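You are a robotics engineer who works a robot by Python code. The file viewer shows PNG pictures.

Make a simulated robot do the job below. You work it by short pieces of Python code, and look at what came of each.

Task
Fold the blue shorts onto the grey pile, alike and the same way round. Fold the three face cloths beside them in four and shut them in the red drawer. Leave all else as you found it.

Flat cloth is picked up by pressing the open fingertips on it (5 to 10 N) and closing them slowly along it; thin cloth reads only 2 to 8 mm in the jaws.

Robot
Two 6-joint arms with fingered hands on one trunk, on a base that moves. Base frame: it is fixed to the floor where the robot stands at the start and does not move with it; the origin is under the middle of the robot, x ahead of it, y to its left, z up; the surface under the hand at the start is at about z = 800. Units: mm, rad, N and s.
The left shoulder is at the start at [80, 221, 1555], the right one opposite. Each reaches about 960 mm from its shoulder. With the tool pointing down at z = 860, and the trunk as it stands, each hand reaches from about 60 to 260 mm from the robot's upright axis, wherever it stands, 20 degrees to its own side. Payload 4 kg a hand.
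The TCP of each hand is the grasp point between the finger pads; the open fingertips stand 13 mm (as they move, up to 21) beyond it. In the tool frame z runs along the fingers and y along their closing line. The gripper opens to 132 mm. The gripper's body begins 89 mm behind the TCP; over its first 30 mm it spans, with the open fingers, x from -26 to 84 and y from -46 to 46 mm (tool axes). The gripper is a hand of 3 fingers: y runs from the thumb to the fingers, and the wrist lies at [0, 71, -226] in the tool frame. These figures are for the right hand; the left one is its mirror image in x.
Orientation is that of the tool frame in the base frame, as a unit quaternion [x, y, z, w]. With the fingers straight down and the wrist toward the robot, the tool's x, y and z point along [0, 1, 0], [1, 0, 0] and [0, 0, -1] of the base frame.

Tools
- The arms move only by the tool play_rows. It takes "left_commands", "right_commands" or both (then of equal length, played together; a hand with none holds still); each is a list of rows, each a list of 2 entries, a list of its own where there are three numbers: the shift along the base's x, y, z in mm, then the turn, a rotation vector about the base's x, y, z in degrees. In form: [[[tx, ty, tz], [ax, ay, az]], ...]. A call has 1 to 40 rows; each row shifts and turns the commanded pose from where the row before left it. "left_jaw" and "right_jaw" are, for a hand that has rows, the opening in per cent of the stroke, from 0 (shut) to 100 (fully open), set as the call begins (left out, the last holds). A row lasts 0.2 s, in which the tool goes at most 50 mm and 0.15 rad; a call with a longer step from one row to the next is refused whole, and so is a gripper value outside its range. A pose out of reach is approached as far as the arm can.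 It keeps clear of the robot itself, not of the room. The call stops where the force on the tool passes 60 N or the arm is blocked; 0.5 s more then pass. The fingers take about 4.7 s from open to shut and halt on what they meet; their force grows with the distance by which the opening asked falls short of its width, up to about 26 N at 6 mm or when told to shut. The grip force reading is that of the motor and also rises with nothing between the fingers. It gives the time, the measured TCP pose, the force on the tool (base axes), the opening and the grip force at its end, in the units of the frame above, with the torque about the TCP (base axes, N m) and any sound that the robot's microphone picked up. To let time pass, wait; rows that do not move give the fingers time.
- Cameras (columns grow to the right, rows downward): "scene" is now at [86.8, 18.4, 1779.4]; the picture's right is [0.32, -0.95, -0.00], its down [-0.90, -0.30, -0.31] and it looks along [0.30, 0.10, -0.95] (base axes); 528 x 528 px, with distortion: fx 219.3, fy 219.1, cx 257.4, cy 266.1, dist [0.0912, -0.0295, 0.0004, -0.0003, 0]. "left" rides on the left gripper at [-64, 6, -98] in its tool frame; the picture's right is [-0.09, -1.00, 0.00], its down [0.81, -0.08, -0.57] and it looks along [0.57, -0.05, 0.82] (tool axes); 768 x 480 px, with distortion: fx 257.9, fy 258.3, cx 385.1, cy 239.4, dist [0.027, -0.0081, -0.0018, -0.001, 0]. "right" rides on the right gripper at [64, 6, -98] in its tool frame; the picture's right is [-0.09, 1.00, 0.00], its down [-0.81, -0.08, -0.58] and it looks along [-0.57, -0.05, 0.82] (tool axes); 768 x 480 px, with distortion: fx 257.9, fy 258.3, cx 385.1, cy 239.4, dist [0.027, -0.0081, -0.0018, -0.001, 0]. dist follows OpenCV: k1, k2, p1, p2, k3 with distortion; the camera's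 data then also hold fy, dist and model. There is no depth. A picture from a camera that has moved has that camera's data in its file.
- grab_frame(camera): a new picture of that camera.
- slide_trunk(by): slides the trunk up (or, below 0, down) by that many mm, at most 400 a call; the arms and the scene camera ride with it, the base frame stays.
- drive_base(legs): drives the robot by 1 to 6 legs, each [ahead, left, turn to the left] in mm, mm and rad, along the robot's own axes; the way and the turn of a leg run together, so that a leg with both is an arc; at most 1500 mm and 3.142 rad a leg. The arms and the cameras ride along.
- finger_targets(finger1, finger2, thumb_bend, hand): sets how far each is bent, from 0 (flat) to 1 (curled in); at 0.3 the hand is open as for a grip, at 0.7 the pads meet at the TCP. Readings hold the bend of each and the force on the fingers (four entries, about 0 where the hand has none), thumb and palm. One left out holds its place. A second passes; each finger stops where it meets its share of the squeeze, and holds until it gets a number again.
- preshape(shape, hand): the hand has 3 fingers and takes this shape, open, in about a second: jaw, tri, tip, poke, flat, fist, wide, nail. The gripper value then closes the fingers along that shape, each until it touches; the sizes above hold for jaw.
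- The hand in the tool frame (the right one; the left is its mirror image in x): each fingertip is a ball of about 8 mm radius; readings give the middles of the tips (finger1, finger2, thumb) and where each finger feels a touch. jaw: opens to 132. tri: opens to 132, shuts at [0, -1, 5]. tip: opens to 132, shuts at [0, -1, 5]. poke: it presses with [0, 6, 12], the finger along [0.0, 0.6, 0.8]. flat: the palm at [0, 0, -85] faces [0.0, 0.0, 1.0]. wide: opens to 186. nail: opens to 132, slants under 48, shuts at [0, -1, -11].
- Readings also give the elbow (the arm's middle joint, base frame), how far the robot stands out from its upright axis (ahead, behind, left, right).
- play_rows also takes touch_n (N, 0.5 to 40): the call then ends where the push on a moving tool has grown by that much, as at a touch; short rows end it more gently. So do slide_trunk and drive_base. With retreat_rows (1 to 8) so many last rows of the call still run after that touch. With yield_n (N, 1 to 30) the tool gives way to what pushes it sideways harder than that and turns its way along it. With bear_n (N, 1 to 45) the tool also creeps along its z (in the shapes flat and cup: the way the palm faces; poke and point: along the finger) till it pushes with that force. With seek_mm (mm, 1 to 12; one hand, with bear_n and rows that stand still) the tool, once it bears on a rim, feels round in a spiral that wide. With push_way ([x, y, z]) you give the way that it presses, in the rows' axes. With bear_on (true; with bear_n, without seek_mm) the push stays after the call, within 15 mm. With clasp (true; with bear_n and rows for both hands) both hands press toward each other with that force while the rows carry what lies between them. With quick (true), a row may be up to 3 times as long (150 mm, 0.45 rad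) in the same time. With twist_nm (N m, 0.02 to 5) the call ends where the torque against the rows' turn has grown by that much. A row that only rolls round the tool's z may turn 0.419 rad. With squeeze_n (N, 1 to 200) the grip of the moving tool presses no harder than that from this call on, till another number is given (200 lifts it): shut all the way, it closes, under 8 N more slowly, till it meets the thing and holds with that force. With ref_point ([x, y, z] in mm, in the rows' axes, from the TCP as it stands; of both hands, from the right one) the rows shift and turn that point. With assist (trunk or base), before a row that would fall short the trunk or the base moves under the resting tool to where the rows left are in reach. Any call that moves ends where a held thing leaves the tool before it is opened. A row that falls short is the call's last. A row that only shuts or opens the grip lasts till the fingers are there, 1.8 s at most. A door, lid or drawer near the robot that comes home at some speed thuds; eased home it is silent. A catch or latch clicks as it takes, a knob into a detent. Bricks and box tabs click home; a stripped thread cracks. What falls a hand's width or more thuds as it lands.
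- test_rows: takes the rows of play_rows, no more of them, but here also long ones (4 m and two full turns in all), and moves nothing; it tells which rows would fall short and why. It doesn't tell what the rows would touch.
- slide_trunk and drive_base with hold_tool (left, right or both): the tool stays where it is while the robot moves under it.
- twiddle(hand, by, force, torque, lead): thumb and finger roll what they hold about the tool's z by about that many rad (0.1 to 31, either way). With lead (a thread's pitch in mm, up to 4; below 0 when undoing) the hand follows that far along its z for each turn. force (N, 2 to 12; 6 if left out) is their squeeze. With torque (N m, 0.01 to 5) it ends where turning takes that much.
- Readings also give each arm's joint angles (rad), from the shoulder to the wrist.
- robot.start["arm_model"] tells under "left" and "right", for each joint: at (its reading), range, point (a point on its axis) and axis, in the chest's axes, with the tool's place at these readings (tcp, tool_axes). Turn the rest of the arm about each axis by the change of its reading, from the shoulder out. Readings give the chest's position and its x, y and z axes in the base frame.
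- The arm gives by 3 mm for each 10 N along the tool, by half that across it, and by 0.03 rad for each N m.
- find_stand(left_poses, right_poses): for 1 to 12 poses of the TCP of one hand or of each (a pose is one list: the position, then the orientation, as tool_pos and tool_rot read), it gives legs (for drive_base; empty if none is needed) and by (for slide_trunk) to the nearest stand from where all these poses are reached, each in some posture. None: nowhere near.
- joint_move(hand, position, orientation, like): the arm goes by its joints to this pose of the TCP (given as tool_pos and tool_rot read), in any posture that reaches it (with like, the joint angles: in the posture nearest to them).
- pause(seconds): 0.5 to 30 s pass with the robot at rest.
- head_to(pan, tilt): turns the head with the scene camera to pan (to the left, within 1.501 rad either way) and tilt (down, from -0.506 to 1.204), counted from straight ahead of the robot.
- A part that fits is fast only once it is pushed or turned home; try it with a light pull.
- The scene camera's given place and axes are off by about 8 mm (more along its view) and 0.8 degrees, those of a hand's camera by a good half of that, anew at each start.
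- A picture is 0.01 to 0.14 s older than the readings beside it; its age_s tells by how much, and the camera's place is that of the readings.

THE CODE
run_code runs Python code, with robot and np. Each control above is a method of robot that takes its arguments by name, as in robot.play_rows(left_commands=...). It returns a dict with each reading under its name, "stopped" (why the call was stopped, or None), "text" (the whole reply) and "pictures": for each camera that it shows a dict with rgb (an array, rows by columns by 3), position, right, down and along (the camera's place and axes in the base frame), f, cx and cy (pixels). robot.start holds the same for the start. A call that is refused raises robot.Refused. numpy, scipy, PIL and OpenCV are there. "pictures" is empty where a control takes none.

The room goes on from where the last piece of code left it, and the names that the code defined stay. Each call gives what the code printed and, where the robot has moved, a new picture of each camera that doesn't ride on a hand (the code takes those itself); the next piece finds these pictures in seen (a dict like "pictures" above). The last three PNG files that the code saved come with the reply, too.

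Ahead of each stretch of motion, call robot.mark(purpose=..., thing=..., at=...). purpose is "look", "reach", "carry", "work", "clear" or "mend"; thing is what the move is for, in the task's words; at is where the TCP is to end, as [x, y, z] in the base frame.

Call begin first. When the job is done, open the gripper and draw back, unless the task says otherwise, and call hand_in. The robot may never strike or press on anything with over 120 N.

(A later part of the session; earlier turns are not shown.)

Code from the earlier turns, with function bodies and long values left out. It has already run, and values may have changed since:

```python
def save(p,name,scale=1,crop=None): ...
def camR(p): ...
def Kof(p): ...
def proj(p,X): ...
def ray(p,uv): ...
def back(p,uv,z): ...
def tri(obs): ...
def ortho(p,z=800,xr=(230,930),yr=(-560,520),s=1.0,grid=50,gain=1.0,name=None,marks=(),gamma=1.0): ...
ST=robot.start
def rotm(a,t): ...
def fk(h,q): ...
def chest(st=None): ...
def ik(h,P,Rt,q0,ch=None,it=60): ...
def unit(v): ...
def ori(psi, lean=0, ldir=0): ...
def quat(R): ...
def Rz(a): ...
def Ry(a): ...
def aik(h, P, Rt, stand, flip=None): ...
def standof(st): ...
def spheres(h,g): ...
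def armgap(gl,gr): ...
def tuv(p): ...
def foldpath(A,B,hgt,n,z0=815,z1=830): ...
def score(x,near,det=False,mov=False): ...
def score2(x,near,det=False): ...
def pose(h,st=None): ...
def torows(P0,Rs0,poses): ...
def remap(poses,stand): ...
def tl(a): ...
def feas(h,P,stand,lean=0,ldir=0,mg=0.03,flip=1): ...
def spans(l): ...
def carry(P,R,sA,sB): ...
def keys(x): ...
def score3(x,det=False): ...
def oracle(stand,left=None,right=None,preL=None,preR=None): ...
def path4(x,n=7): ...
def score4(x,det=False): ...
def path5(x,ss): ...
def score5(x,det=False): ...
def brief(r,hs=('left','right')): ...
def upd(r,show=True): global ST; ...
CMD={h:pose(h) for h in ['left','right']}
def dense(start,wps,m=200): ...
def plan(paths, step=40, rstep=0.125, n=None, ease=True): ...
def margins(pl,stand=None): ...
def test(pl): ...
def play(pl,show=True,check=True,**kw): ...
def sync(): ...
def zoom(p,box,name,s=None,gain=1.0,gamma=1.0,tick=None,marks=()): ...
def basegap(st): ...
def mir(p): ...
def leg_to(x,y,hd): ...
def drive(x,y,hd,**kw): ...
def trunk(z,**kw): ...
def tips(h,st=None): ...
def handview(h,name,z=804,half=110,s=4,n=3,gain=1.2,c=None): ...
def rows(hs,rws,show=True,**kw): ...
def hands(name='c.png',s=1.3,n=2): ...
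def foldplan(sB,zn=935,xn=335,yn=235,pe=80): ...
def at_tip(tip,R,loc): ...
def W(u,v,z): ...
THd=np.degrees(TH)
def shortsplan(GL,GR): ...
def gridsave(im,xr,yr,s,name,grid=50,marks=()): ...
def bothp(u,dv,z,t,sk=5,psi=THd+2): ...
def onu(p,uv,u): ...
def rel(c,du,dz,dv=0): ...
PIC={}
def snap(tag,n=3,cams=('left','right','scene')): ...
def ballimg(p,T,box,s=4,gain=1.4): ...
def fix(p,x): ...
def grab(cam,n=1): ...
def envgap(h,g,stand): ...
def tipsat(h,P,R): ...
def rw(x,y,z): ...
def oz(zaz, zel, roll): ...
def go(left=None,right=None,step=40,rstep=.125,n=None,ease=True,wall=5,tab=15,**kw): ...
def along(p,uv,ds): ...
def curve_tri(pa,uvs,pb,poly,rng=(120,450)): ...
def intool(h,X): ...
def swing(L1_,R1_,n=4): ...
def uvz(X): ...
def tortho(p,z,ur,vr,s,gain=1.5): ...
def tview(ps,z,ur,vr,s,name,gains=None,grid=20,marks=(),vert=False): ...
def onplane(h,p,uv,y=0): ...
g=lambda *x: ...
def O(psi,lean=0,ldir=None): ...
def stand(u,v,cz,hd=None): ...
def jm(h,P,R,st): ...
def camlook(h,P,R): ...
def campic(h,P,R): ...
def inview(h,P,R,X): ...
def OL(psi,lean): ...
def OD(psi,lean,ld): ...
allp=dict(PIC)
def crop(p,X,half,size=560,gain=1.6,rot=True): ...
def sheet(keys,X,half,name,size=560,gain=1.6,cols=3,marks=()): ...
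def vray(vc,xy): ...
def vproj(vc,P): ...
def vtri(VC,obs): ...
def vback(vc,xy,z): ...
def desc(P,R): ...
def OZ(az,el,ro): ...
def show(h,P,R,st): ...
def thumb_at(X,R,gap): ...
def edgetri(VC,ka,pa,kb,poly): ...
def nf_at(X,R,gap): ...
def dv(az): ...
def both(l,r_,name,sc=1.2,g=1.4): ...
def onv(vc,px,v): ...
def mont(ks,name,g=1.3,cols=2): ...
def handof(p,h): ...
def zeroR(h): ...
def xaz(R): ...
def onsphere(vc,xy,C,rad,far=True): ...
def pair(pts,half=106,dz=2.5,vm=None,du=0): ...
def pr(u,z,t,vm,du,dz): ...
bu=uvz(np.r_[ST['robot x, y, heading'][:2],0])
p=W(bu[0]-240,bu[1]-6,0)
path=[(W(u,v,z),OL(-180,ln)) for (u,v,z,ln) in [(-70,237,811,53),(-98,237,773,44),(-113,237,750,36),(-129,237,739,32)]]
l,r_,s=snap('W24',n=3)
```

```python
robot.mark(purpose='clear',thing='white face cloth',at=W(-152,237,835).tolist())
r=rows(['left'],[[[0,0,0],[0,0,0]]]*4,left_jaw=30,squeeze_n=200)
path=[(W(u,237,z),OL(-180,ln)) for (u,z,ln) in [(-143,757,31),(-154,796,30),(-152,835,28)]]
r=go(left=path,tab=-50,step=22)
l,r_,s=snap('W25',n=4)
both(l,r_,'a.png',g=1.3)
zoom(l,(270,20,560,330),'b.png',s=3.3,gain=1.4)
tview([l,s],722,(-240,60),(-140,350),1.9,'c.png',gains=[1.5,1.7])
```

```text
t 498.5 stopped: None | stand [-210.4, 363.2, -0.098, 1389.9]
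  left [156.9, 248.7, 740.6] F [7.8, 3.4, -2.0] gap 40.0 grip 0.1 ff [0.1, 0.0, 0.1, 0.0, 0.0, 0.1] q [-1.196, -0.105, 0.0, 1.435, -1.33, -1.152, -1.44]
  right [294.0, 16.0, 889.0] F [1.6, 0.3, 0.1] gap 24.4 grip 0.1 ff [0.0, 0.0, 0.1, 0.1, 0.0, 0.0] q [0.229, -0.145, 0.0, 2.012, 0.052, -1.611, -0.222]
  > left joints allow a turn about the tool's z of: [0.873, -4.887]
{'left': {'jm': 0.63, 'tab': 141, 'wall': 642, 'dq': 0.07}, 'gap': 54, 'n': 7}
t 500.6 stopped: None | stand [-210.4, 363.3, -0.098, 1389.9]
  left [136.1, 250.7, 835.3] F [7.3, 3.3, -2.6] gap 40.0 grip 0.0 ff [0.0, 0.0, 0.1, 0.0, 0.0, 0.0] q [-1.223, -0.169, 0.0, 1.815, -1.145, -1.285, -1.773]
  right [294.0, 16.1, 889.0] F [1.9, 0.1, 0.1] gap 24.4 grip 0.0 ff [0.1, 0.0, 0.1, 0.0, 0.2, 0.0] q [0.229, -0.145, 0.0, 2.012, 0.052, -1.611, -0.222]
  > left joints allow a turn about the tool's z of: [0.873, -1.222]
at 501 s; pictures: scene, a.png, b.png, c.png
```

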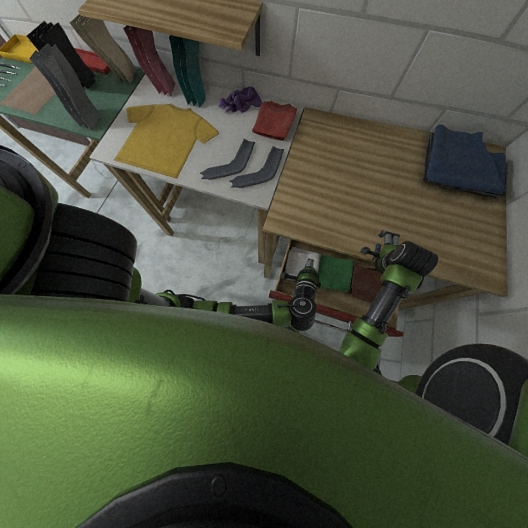

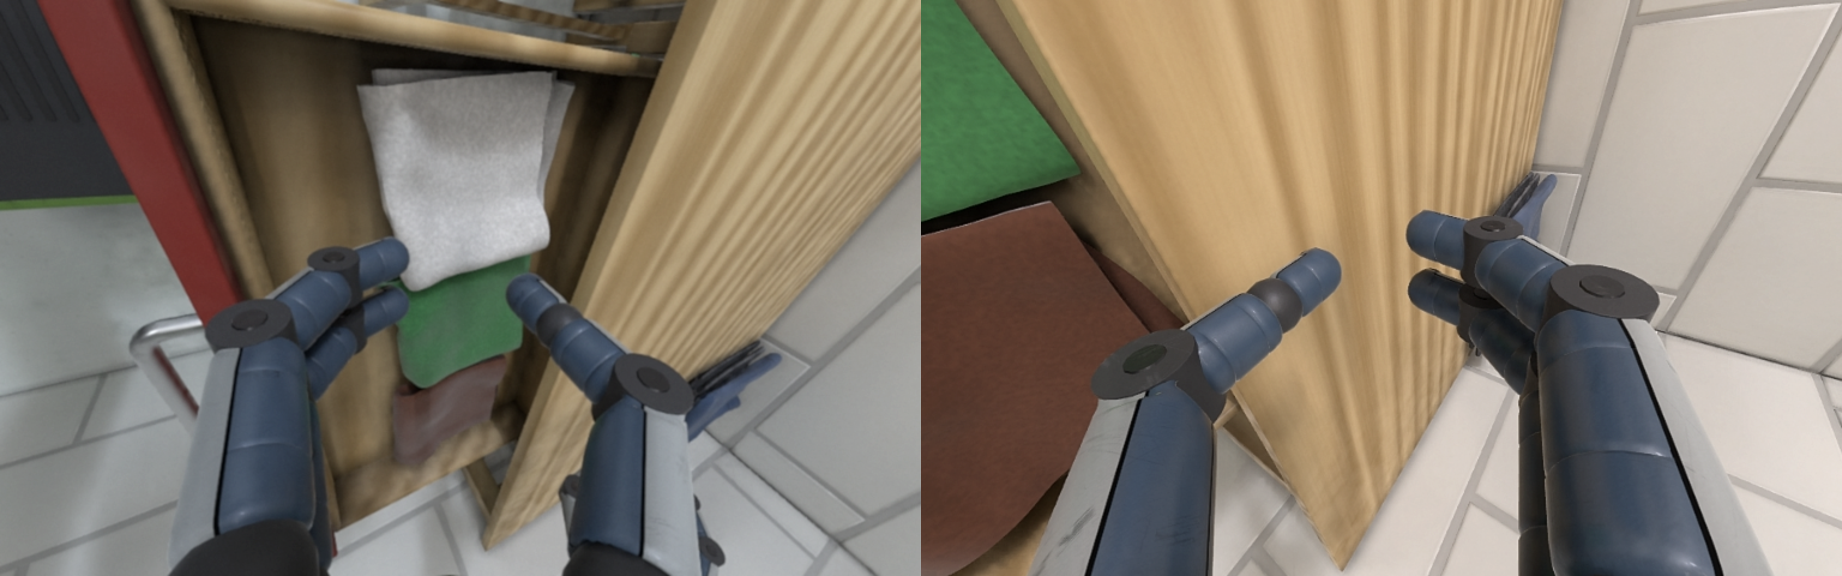

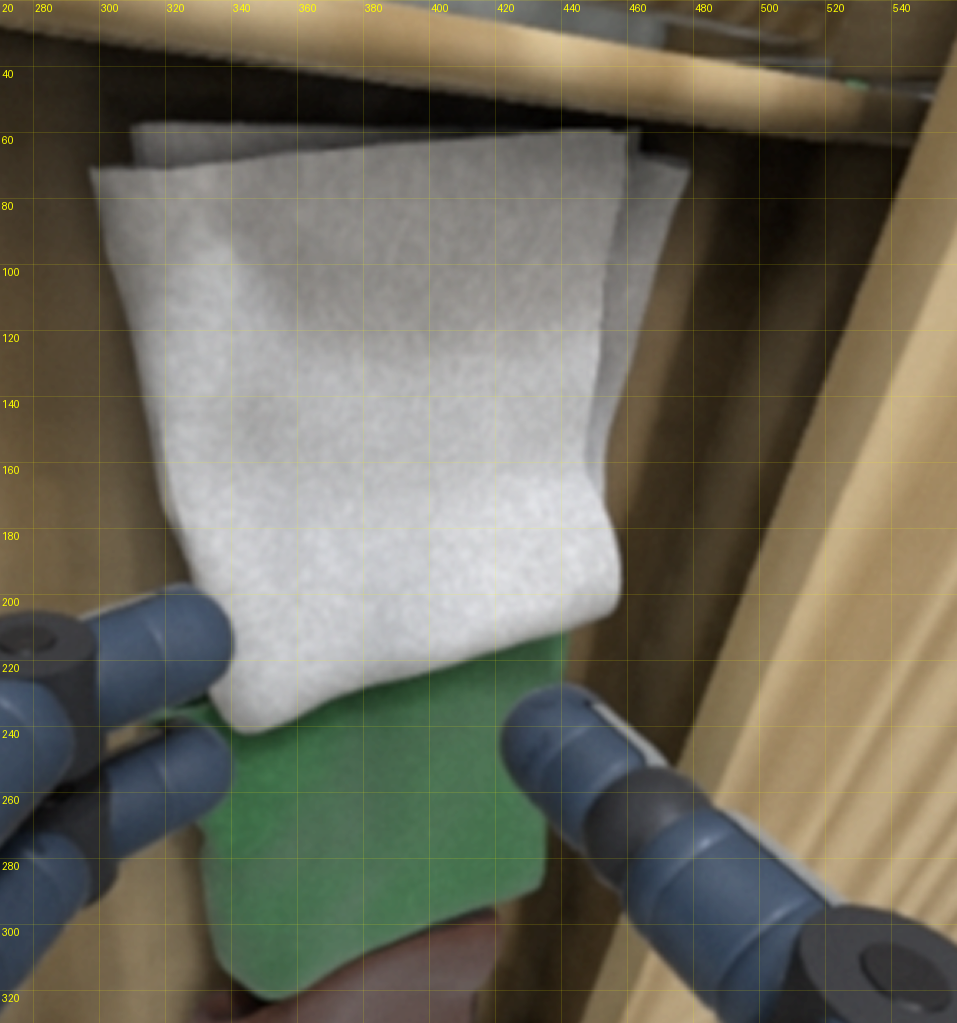

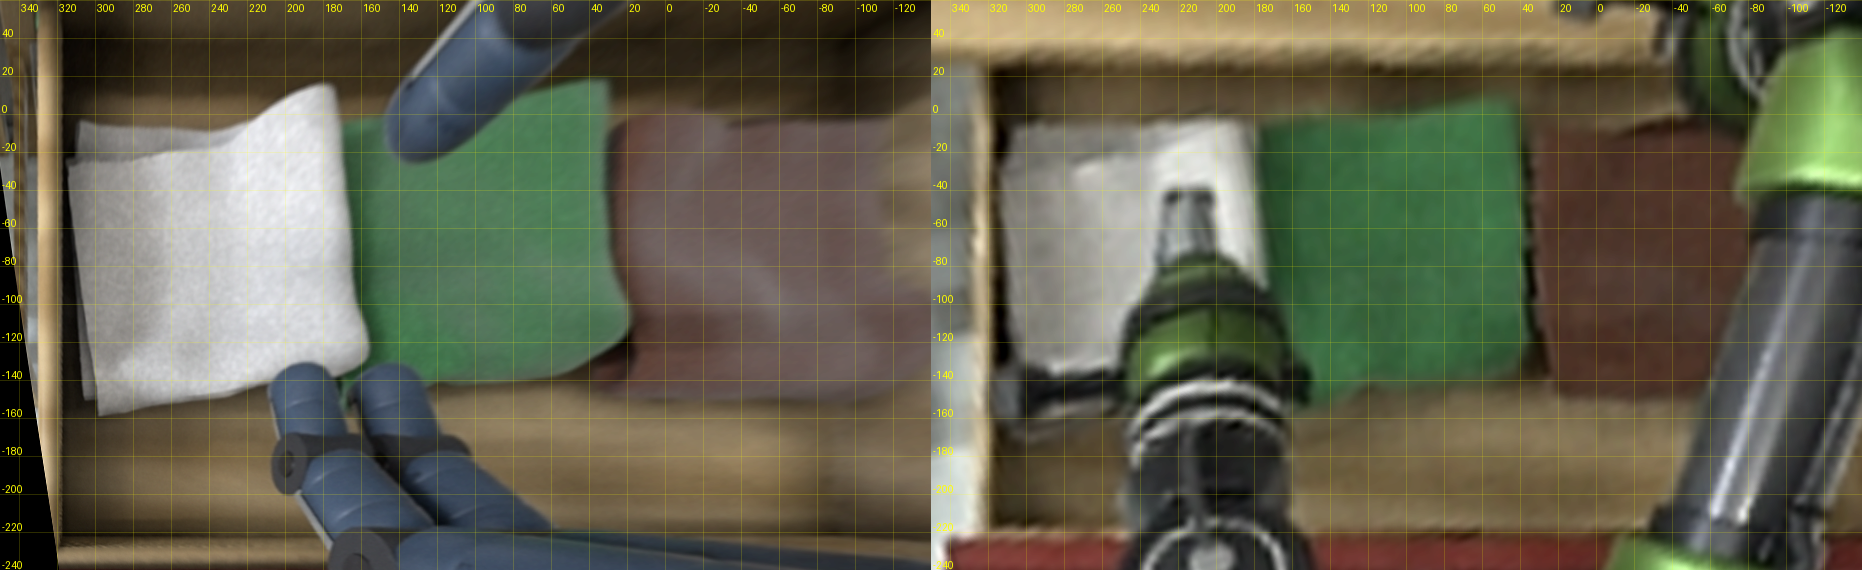

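```python
bu=uvz(np.r_[ST['robot x, y, heading'][:2],0]);print(bu)
for (ub,vb) in [(-600,175),(-590,200),(-610,190)]:
    st=stand(ub,vb,1390);print(ub,vb)
    for (u,z,ln) in [(-300,800,40),(-318,760,48),(-289,734,48),(-160,734,48),(-39,734,48),(-75,770,48),(-110,850,40)]:
        show('left',W(u,130,z),OL(-180,ln),st)
```

```text
[-513.  318.    0.]
-600 175
left [-300.  130.  800.] az0 el-50 roll-180 jm 0.39 [-1.48 -0.28  0.    1.69 -1.41 -1.45 -1.43] [325. 536. -18.]
left [-318.  130.  760.] az-0 el-42 roll-180 jm 0.26 [-1.61 -0.21  0.    1.42 -1.53 -1.59 -1.21] [345. 536. -45.]
left [-289.  130.  734.] az-0 el-42 roll-180 jm 0.37 [-1.5  -0.17  0.    1.29 -1.57 -1.49 -1.13] [314. 536. -23.]
left [-160.  130.  734.] az-0 el-42 roll-180 jm 0.81 [-1.06 -0.07  0.    1.2  -1.77 -1.1  -1.09] [186. 536.  51.]
left [-39. 130. 734.] az-0 el-42 roll-180 jm 0.47 [-0.78  0.15  0.    0.94 -1.98 -0.87 -0.95] [ 65. 536.  72.]
left [-75. 130. 770.] az-0 el-42 roll-180 jm 0.91 [-0.85  0.01  0.    1.23 -1.81 -0.88 -1.17] [109. 536.  71.]
left [-110.  130.  850.] az0 el-50 roll-180 jm 0.89 [-0.89 -0.1   0.    1.68 -1.34 -0.91 -1.72] [176. 536.  70.]
-590 200
left [-300.  130.  800.] az0 el-50 roll-180 jm 0.35 [-1.52 -0.21  0.    1.63 -1.41 -1.5  -1.43] [325. 536. -27.]
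left [-318.  130.  760.] az-0 el-42 roll-180 jm 0.23 [-1.64 -0.14  0.    1.36 -1.51 -1.62 -1.21] [345. 536. -53.]
left [-289.  130.  734.] az-0 el-42 roll-180 jm 0.33 [-1.54 -0.11  0.    1.23 -1.55 -1.53 -1.13] [314. 536. -30.]
left [-160.  130.  734.] az-0 el-42 roll-180 jm 0.74 [-1.13 -0.02  0.    1.15 -1.74 -1.16 -1.09] [186. 536.  41.]
left [-39. 130. 734.] az-0 el-42 roll-180 jm 0.41 [-0.84  0.19  0.    0.89 -1.94 -0.93 -0.96] [ 65. 536.  67.]
left [-75. 130. 770.] az-0 el-42 roll-180 jm 0.83 [-0.92  0.05  0.    1.18 -1.78 -0.94 -1.18] [109. 536.  64.]
left [-110.  130.  850.] az0 el-50 roll-180 jm 0.91 [-0.96 -0.07  0.    1.64 -1.36 -0.97 -1.7 ] [176. 536.  62.]
-610 190
left [-300.  130.  800.] az0 el-50 roll-180 jm 0.42 [-1.45 -0.23  0.    1.65 -1.42 -1.43 -1.44] [325. 536. -12.]
left [-318.  130.  760.] az-0 el-42 roll-180 jm 0.3 [-1.57 -0.17  0.    1.38 -1.54 -1.56 -1.21] [345. 536. -38.]
left [-289.  130.  734.] az-0 el-42 roll-180 jm 0.4 [-1.47 -0.13  0.    1.26 -1.58 -1.46 -1.13] [314. 536. -15.]
left [-160.  130.  734.] az-0 el-42 roll-180 jm 0.77 [-1.06 -0.02  0.    1.14 -1.78 -1.09 -1.08] [186. 536.  51.]
left [-39. 130. 734.] az-0 el-42 roll-180 jm 0.37 [-0.79  0.21  0.    0.85 -1.99 -0.89 -0.93] [ 65. 536.  72.]
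left [-75. 130. 770.] az-0 el-42 roll-180 jm 0.8 [-0.86  0.06  0.    1.17 -1.81 -0.89 -1.16] [109. 536.  68.]
left [-110.  130.  850.] az0 el-50 roll-180 jm 0.93 [-0.9  -0.06  0.    1.63 -1.35 -0.91 -1.71] [176. 536.  67.]
at 501 s; pictures: none, as the robot has not moved
```

```python
for (ub,vb) in [(-650,150),(-650,110),(-660,130)]:
    st=stand(ub,vb,1390);print(ub,vb)
    for (u,z,ln) in [(-300,800,36),(-312,760,42),(-289,734,42),(-160,734,42),(-39,734,42),(-75,770,42)]:
        show('left',W(u,125,z),OL(-180,ln),st)
show('left',*CMD['left'],standof(ST))
```

```text
-650 150
left [-300.  125.  800.] az0 el-54 roll-180 jm 0.63 [-1.24 -0.3   0.    1.75 -1.36 -1.22 -1.52] [320. 531.  28.]
left [-312.  125.  760.] az0 el-48 roll-180 jm 0.53 [-1.34 -0.27  0.    1.54 -1.5  -1.31 -1.29] [331. 531.   9.]
left [-289.  125.  734.] az0 el-48 roll-180 jm 0.62 [-1.25 -0.22  0.    1.41 -1.56 -1.22 -1.22] [306. 531.  27.]
left [-160.  125.  734.] az0 el-48 roll-180 jm 0.95 [-0.86 -0.05  0.    1.25 -1.71 -0.86 -1.2 ] [177. 531.  70.]
left [-39. 125. 734.] az0 el-48 roll-180 jm 0.45 [-0.64  0.21  0.    0.92 -1.91 -0.68 -1.04] [ 58. 531.  82.]
left [-75. 125. 770.] az0 el-48 roll-180 jm 0.91 [-0.69  0.07  0.    1.23 -1.68 -0.69 -1.31] [104. 531.  78.]
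-650 110
left [-300.  125.  800.] az0 el-54 roll-180 jm 0.68 [-1.18 -0.4   0.    1.82 -1.37 -1.16 -1.51] [320. 531.  37.]
left [-312.  125.  760.] az0 el-48 roll-180 jm 0.57 [-1.3  -0.37  0.    1.61 -1.52 -1.27 -1.27] [331. 531.  18.]
left [-289.  125.  734.] az0 el-48 roll-180 jm 0.67 [-1.2  -0.32  0.    1.49 -1.58 -1.17 -1.2 ] [306. 531.  35.]
left [-160.  125.  734.] az0 el-48 roll-180 jm 1.02 [-0.78 -0.13  0.    1.33 -1.75 -0.78 -1.18] [177. 531.  79.]
left [-39. 125. 734.] az0 el-48 roll-180 jm 0.58 [-0.56  0.14  0.    1.02 -1.94 -0.6  -1.04] [ 58. 531.  85.]
left [-75. 125. 770.] az0 el-48 roll-180 jm 1.05 [-0.61  0.    0.    1.31 -1.7  -0.61 -1.31] [104. 531.  82.]
-660 130
left [-300.  125.  800.] az0 el-54 roll-180 jm 0.69 [-1.18 -0.34  0.    1.78 -1.36 -1.16 -1.53] [320. 531.  39.]
left [-312.  125.  760.] az0 el-48 roll-180 jm 0.59 [-1.28 -0.31  0.    1.57 -1.52 -1.25 -1.29] [331. 531.  21.]
left [-289.  125.  734.] az0 el-48 roll-180 jm 0.68 [-1.19 -0.26  0.    1.45 -1.58 -1.16 -1.21] [306. 531.  37.]
left [-160.  125.  734.] az0 el-48 roll-180 jm 0.99 [-0.8  -0.08  0.    1.28 -1.74 -0.8  -1.19] [177. 531.  76.]
left [-39. 125. 734.] az0 el-48 roll-180 jm 0.47 [-0.59  0.2   0.    0.94 -1.95 -0.63 -1.02] [ 58. 531.  85.]
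left [-75. 125. 770.] az0 el-48 roll-180 jm 0.93 [-0.64  0.06  0.    1.24 -1.7  -0.64 -1.3 ] [104. 531.  81.]
left [-152.  237.  835.] az0 el-62 roll-180 jm 0.65 [-1.21 -0.17  0.    1.81 -1.14 -1.27 -1.78] [192. 643.  32.]
at 501 s; pictures: none, as the robot has not moved
```

```python
Xb=W(-900,150,100);cand=[]
for k,p in list(PIC.items())+[(k,v) for k,v in allp.items() if k not in PIC]:
    d=Xb-np.array(p['position']);dist=np.linalg.norm(d);fr=d@np.array(p['along'])
    if fr/dist<.45: continue
    a=np.ravel(proj(p,Xb));h,w=p['rgb'].shape[:2]
    if 10<a[0]<w-10 and 10<a[1]<h-10 and not k.endswith('s'): cand.append((k,np.round(a).astype(int).tolist(),np.round(uvz(p['position'])).tolist()))
print(cand)
ks=[c[0] for c in cand]; ks=ks[::max(1,len(ks)//6)][:6]
if ks: VCb=sheet(ks,Xb,900,'a.png',size=560,gain=1.1,cols=3,marks=[W(-950,-100,0),W(-950,400,0),W(-800,-100,0),W(-800,400,0)])
```

```text
[('b18l', [357, 341], [342.0, 81.0, 920.0]), ('b19l', [357, 342], [343.0, 81.0, 919.0]), ('b21l', [447, 344], [31.0, 278.0, 1066.0]), ('b22l', [447, 344], [32.0, 278.0, 1066.0]), ('b23l', [447, 344], [33.0, 278.0, 1065.0]), ('b24l', [447, 344], [33.0, 278.0, 1065.0]), ('b26l', [367, 302], [179.0, 156.0, 1050.0]), ('N0l', [367, 302], [178.0, 156.0, 1050.0]), ('N1l', [496, 331], [165.0, -81.0, 933.0]), ('N5l', [755, 214], [-68.0, -109.0, 961.0]), ('G9r', [403, 354], [471.0, 46.0, 916.0]), ('G10r', [403, 356], [471.0, 45.0, 910.0]), ('G11r', [410, 355], [471.0, 31.0, 911.0]), ('G12r', [391, 356], [473.0, 38.0, 914.0]), ('G13r', [392, 359], [475.0, 38.0, 908.0]), ('G14r', [348, 351], [427.0, 58.0, 1261.0]), ('G16r', [495, 275], [346.0, 80.0, 1244.0]), ('G18r', [495, 275], [347.0, 80.0, 1244.0]), ('G19r', [495, 275], [347.0, 80.0, 1244.0]), ('G20r', [495, 275], [347.0, 80.0, 1244.0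]), ('G21r', [495, 275], [347.0, 80.0, 1244.0]), ('G34r', [431, 341], [357.0, 69.0, 912.0]), ('G35r', [431, 342], [357.0, 70.0, 912.0]), ('W10r', [430, 378], [395.0, 313.0, 1298.0]), ('W11r', [430, 378], [395.0, 313.0, 1298.0]), ('W12r', [430, 378], [395.0, 313.0, 1298.0]), ('W13r', [430, 378], [395.0, 313.0, 1298.0]), ('R3c', [455, 352], [524.0, 262.0, 931.0]), ('S0c', [188, 446], [-179.0, -0.0, 1782.0])]
at 501 s; pictures: a.png
```

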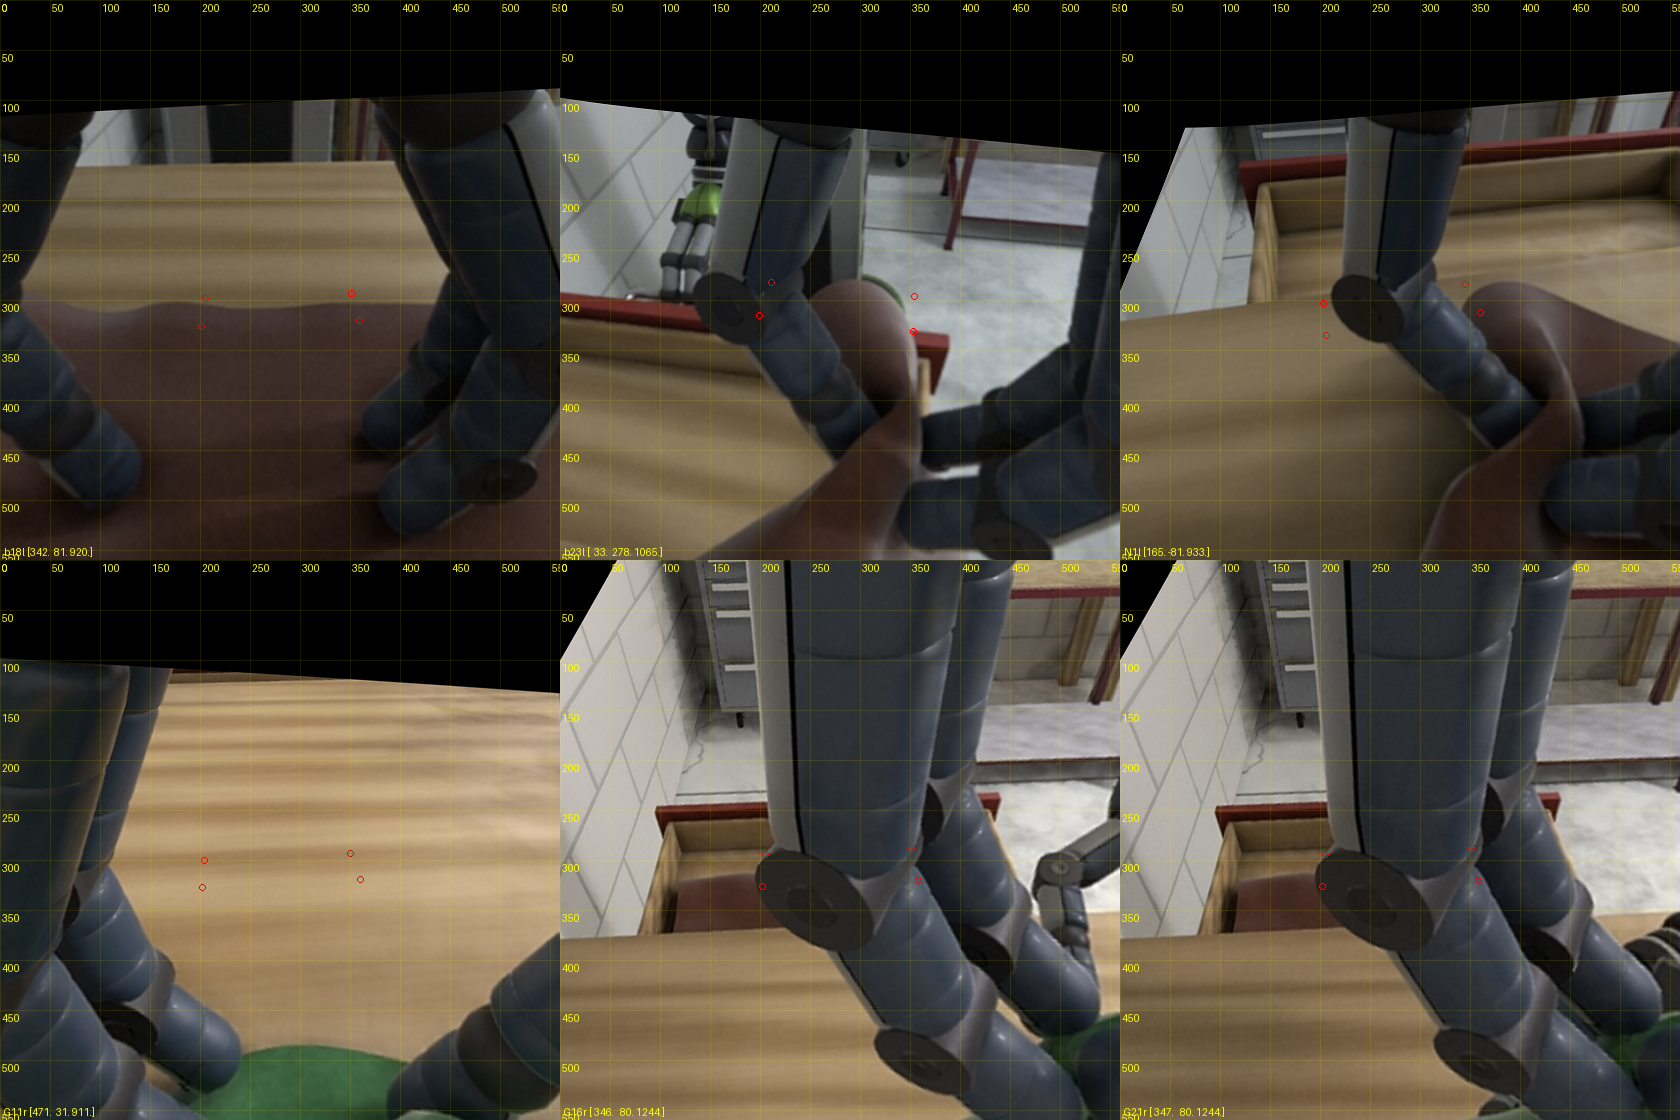

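```python
VCg=sheet(['W23l','G43l'],W(-75,178,720),95,'a.png',size=900,gain=2.0,cols=2,marks=[W(0,183,722),W(-40,188,708),W(-150,173,720)])
```

```text
at 501 s; pictures: a.png
```

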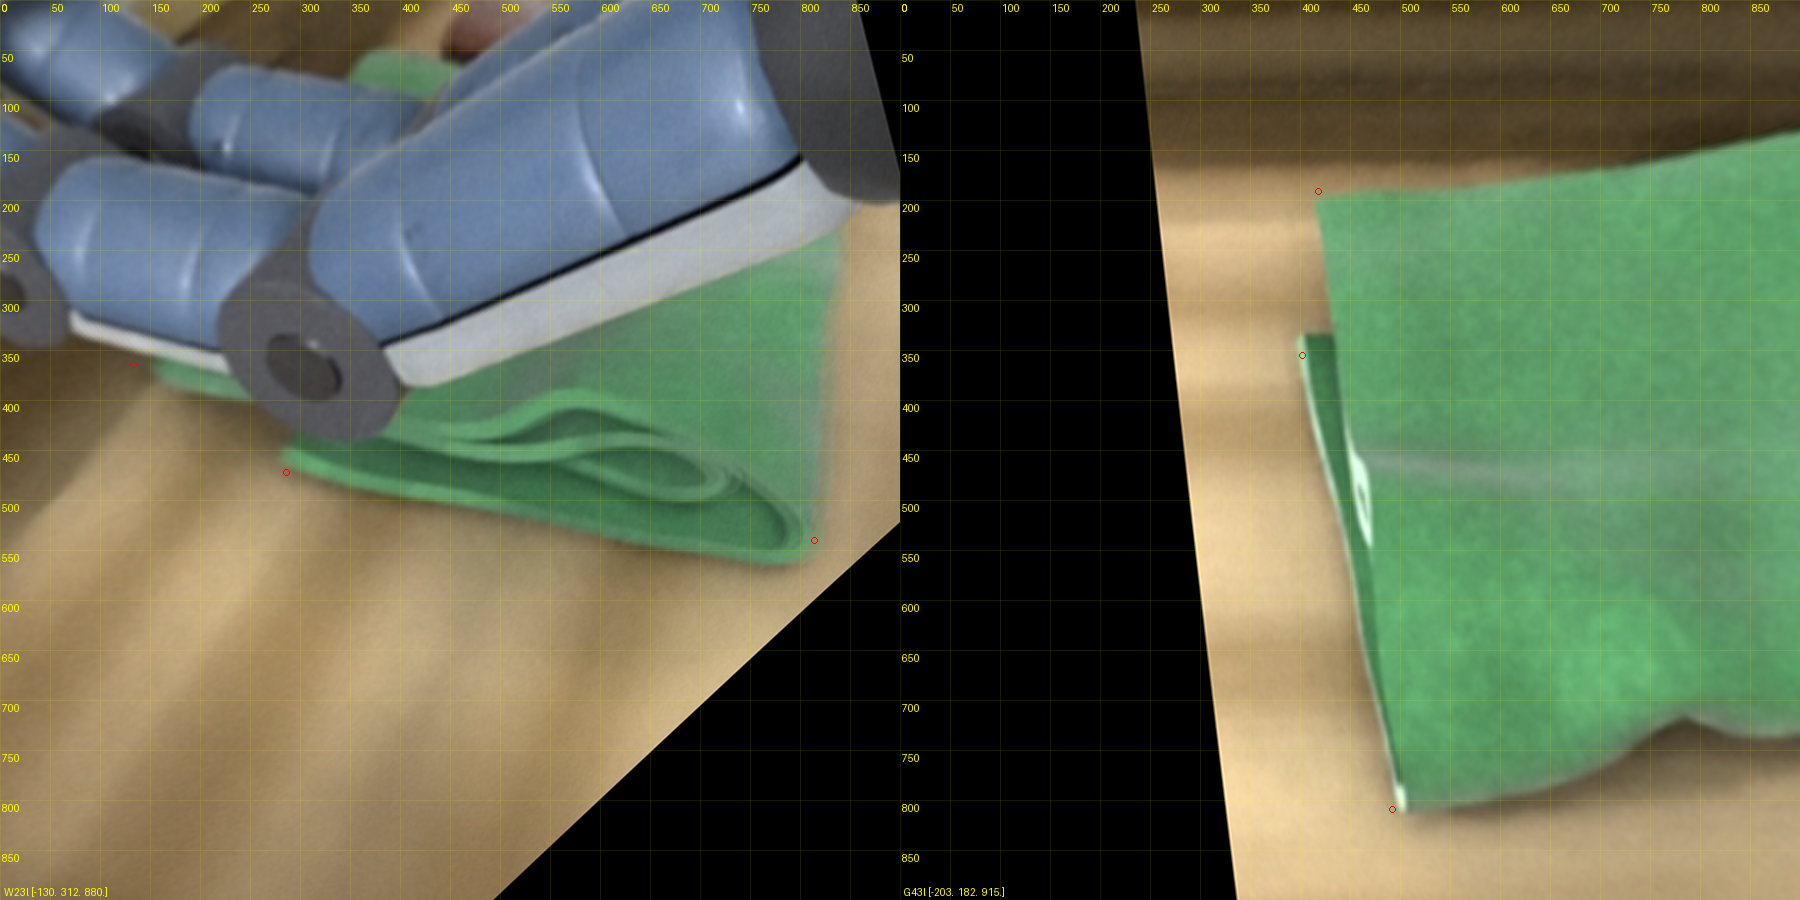

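```python
robot.mark(purpose='reach',thing='red drawer handle',at=W(-289,115,734).tolist())
p=W(-660,165,0)
drive(p[0],p[1],np.radians(THd))
print(desc(*pose('left')), desc(*pose('right')))
l,r_,s=snap('D0',n=3)
both(l,r_,'a.png',g=1.3)
tview([l,s],736,(-360,40),(-160,360),1.7,'b.png',gains=[1.4,1.7])
```

```text
leg [-1.47333e+02 -1.52889e+02  2.00000e-03]
t 503.0 stopped: None | stand [-373.1, 225.6, -0.096, 1389.9]
  left [-25.9, 114.4, 834.7] F [7.3, 3.5, -1.8] gap 40.0 grip 0.1 ff [0.0, 0.1, 0.0, 0.1, 0.0, 0.0] q [-1.223, -0.168, 0.0, 1.812, -1.147, -1.285, -1.772]
  right [133.2, -118.8, 888.9] F [1.5, 0.1, 0.0] gap 24.4 grip 0.0 ff [0.1, 0.0, 0.0, 0.1, 0.0, 0.0] q [0.229, -0.145, 0.0, 2.012, 0.052, -1.611, -0.222]
[-374.8, 226.3, -0.096] [560.0, 290.0, 310.0, 340.0]
[-301.   86.  835.] az0 el-62 roll180 [-120. -131.  889.] az-0 el-35 roll-0
at 503 s; pictures: scene, a.png, b.png
```

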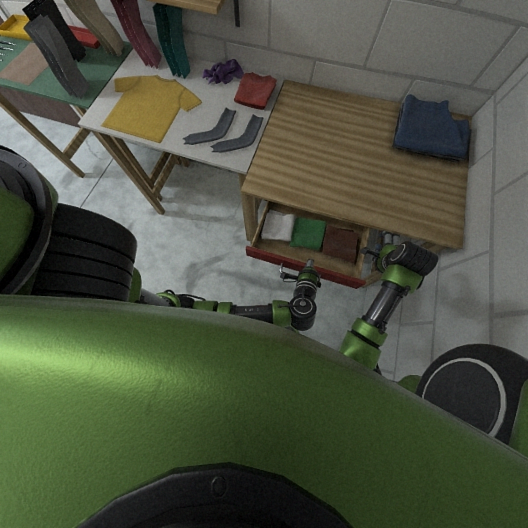

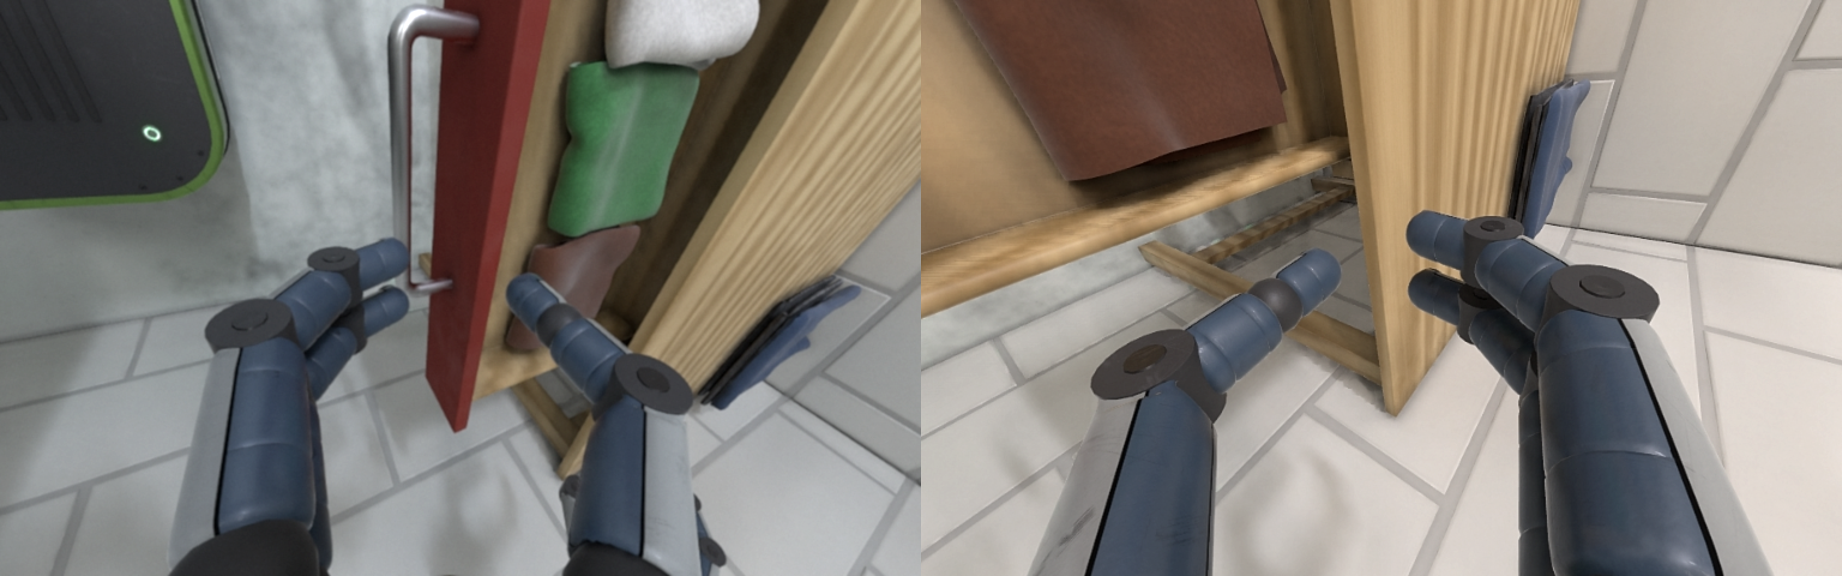

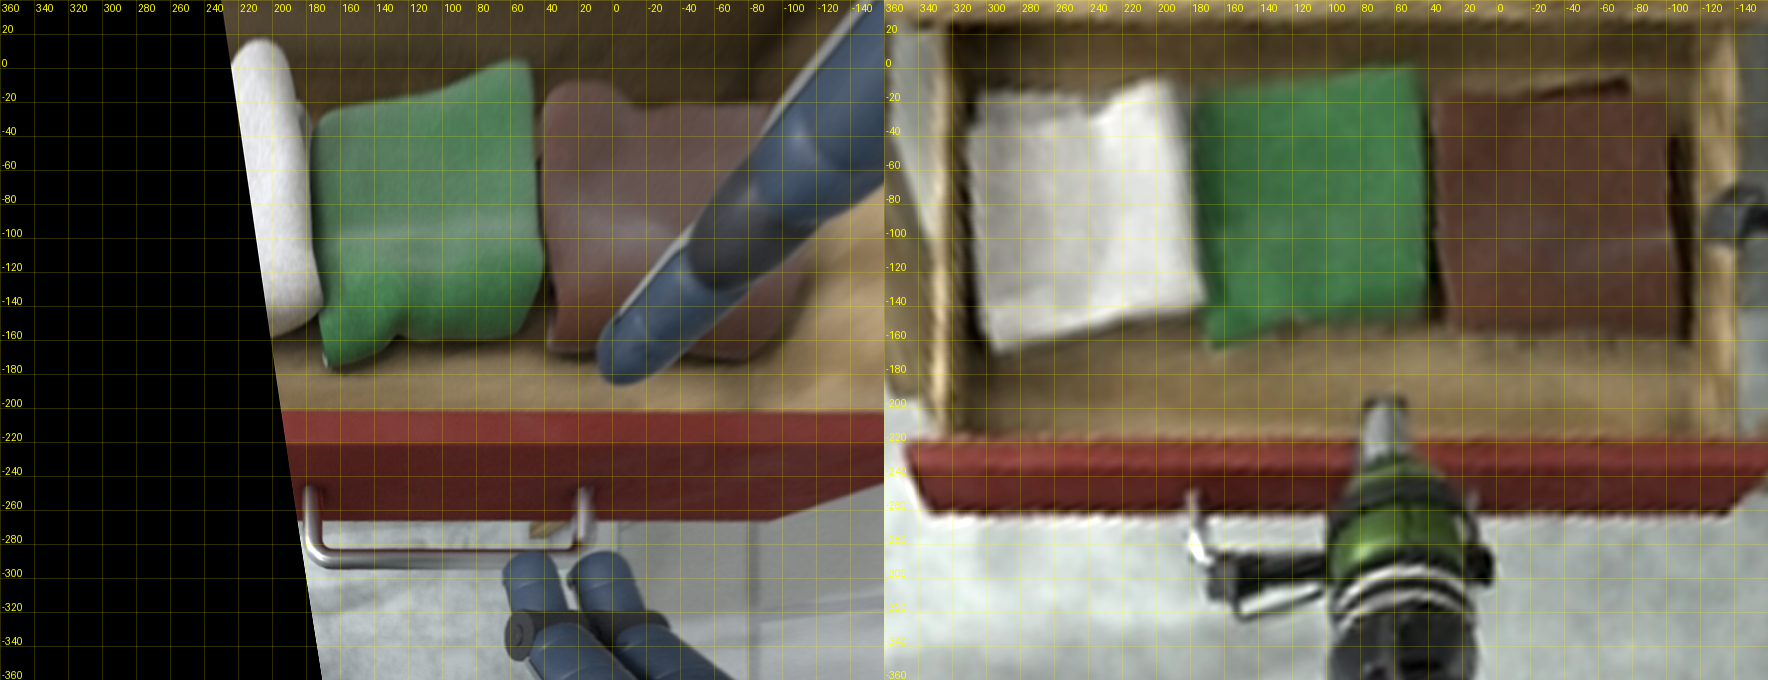

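```python
Rb_=OL(-180,42)
path=[(W(-309,100,790),OL(-180,36)),(W(-304,110,754),Rb_),(W(-288.5,112,735),Rb_)]
r=go(left=path,tab=-50,step=20,left_jaw=24)
print(desc(*pose('left')))
l,r_,s=snap('D1',n=2)
both(l,r_,'a.png',g=1.3)
```

```text
{'left': {'jm': 0.56, 'tab': 305, 'wall': 493, 'dq': 0.1}, 'gap': 57, 'n': 8}
t 505.1 stopped: None | stand [-373.5, 225.2, -0.096, 1389.9]
  left [-12.0, 138.9, 734.7] F [6.9, 2.7, -2.6] gap 31.0 grip 0.0 ff [0.0, 0.1, 0.1, 0.1, 0.1, 0.0] q [-1.269, -0.152, 0.0, 1.356, -1.545, -1.241, -1.234]
  right [132.9, -119.0, 889.0] F [1.6, 0.2, 0.2] gap 24.4 grip 0.1 ff [0.0, 0.0, 0.0, 0.0, 0.1, 0.0] q [0.229, -0.145, 0.0, 2.012, 0.052, -1.611, -0.222]
  > left joints allow a turn about the tool's z of: [1.047, -4.712]
[-289.  112.  735.] az1 el-48 roll-180
at 505 s; pictures: scene, a.png
```

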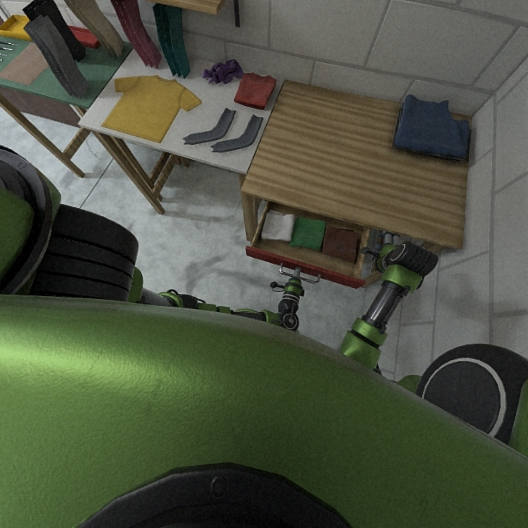

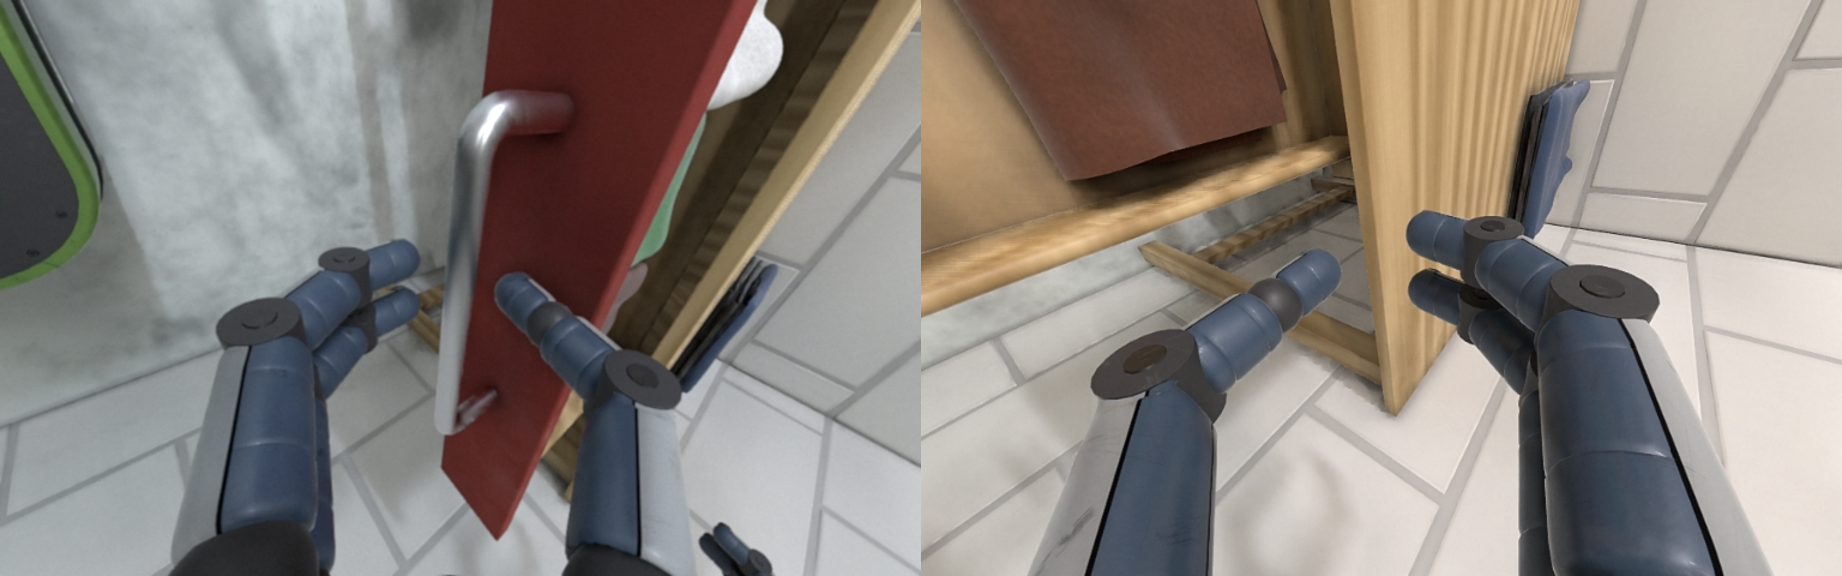

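```python
robot.mark(purpose='work',thing='red drawer',at=W(-39,112,735).tolist())
r=rows(['left'],[[[0,0,0],[0,0,0]]]*4,left_jaw=0,squeeze_n=15)
ux=W(1,0,0)-W(0,0,0)
steps=[6,13,19,22,22,22,22,22,22,20,16,12,7]
print(sum(steps))
r=rows(['left'],[[(ux*d).tolist(),[0,0,0]] for d in steps],yield_n=6)
print(desc(*pose('left')), r['text'][-300:])
l,r_,s=snap('D2',n=2)
both(l,r_,'a.png',g=1.3)
```

```text
t 507.3 stopped: None | stand [-371.9, 224.9, -0.096, 1389.8]
  left [-9.3, 139.0, 732.7] F [14.9, 1.0, -2.8] gap 3.8 grip 14.6 ff [5.1, 5.6, 0.1, 0.1, 12.3, 0.1] q [-1.262, -0.148, 0.0, 1.349, -1.548, -1.237, -1.229]
  right [133.3, -119.1, 888.9] F [1.7, 0.5, 0.0] gap 24.4 grip 0.2 ff [0.1, 0.0, 0.0, 0.0, 0.1, 0.0] q [0.229, -0.147, 0.0, 2.016, 0.052, -1.611, -0.222]
  > left joints allow a turn about the tool's z of: [1.047, -4.712]
225
t 508.7 stopped: stopped in row 5 (left hand): the held thing left the tool; the commanded pose is now the measured one | stand [-372.1, 225.1, -0.096, 1389.9]
  left [19.7, 136.3, 730.8] F [4.1, 0.4, -0.1] gap 0.6 grip 14.9 ff [5.3, 6.2, 0.0, 0.0, 0.1, 0.0] q [-1.169, -0.119, 0.0, 1.311, -1.588, -1.15, -1.222]
  right [133.4, -118.9, 888.9] F [1.4, 0.4, -0.1] gap 24.4 grip 0.0 ff [0.1, 0.1, 0.1, 0.1, 0.0, 0.0] q [0.229, -0.147, 0.0, 2.014, 0.052, -1.611, -0.222]
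  > left joints allow a turn about the tool's z of: [1.047, -4.712]
  > stopped in row 5 (left hand): the held thing left the tool; the commanded pose is now the measured one
[-257.  112.  731.] az0 el-48 roll-180 ds out: [560.0, 290.0, 310.0, 340.0]
chest position: [-372.1, 225.1, 1389.9]
chest axes: [[0.9955, -0.0948, -0.0021], [0.0948, 0.9955, 0.0005], [0.002, -0.0007, 1.0]]
head pan, tilt: [0.321, 1.251]
stopped in row 5 (left hand): the held thing left the tool; the commanded pose is now the measured one
at 509 s; pictures: scene, a.png
```

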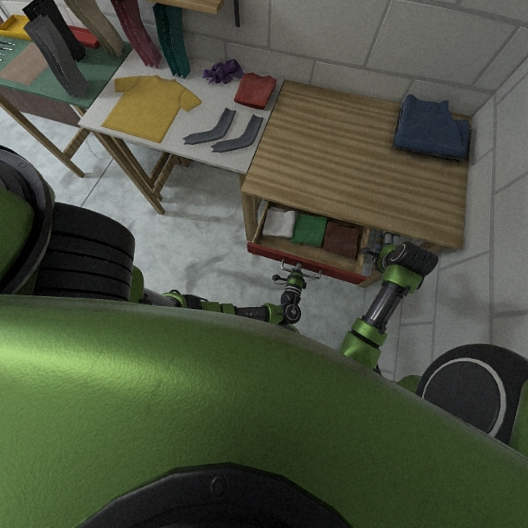

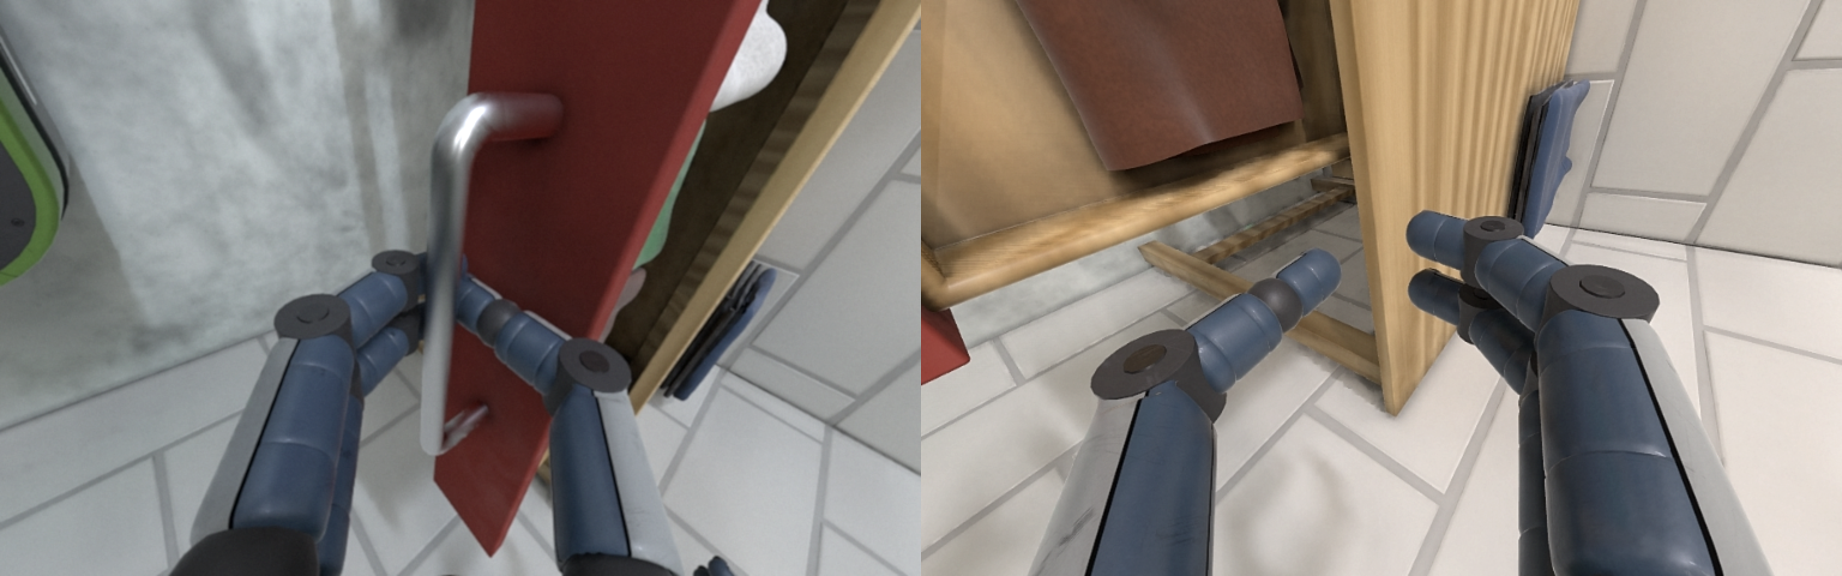

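```python
CMD['left']=pose('left')
steps=[6,13,19,22,22,22,22,22,20,16,12,7]
print(sum(steps))
r=rows(['left'],[[(ux*d).tolist(),[0,0,0]] for d in steps],yield_n=8)
print(desc(*pose('left')))
l,r_,s=snap('D3',n=2)
both(l,r_,'a.png',g=1.3)
```

```text
203
t 512.0 stopped: None | stand [-372.7, 224.8, -0.096, 1389.9]
  left [218.2, 118.3, 730.8] F [-4.8, -0.3, -0.2] gap 0.0 grip 13.1 ff [2.7, 3.1, 0.1, 0.1, 1.0, 0.0] q [-0.712, 0.239, 0.0, 0.881, -1.873, -0.749, -1.058]
  right [132.7, -119.2, 889.1] F [1.6, 0.2, 0.1] gap 24.4 grip 0.1 ff [0.0, 0.0, 0.1, 0.0, 0.0, 0.0] q [0.229, -0.147, 0.0, 2.016, 0.052, -1.611, -0.222]
  > left joints allow a turn about the tool's z of: [0.873, -5.236]
[-58. 113. 731.] az1 el-48 roll-179
at 512 s; pictures: scene, a.png
```

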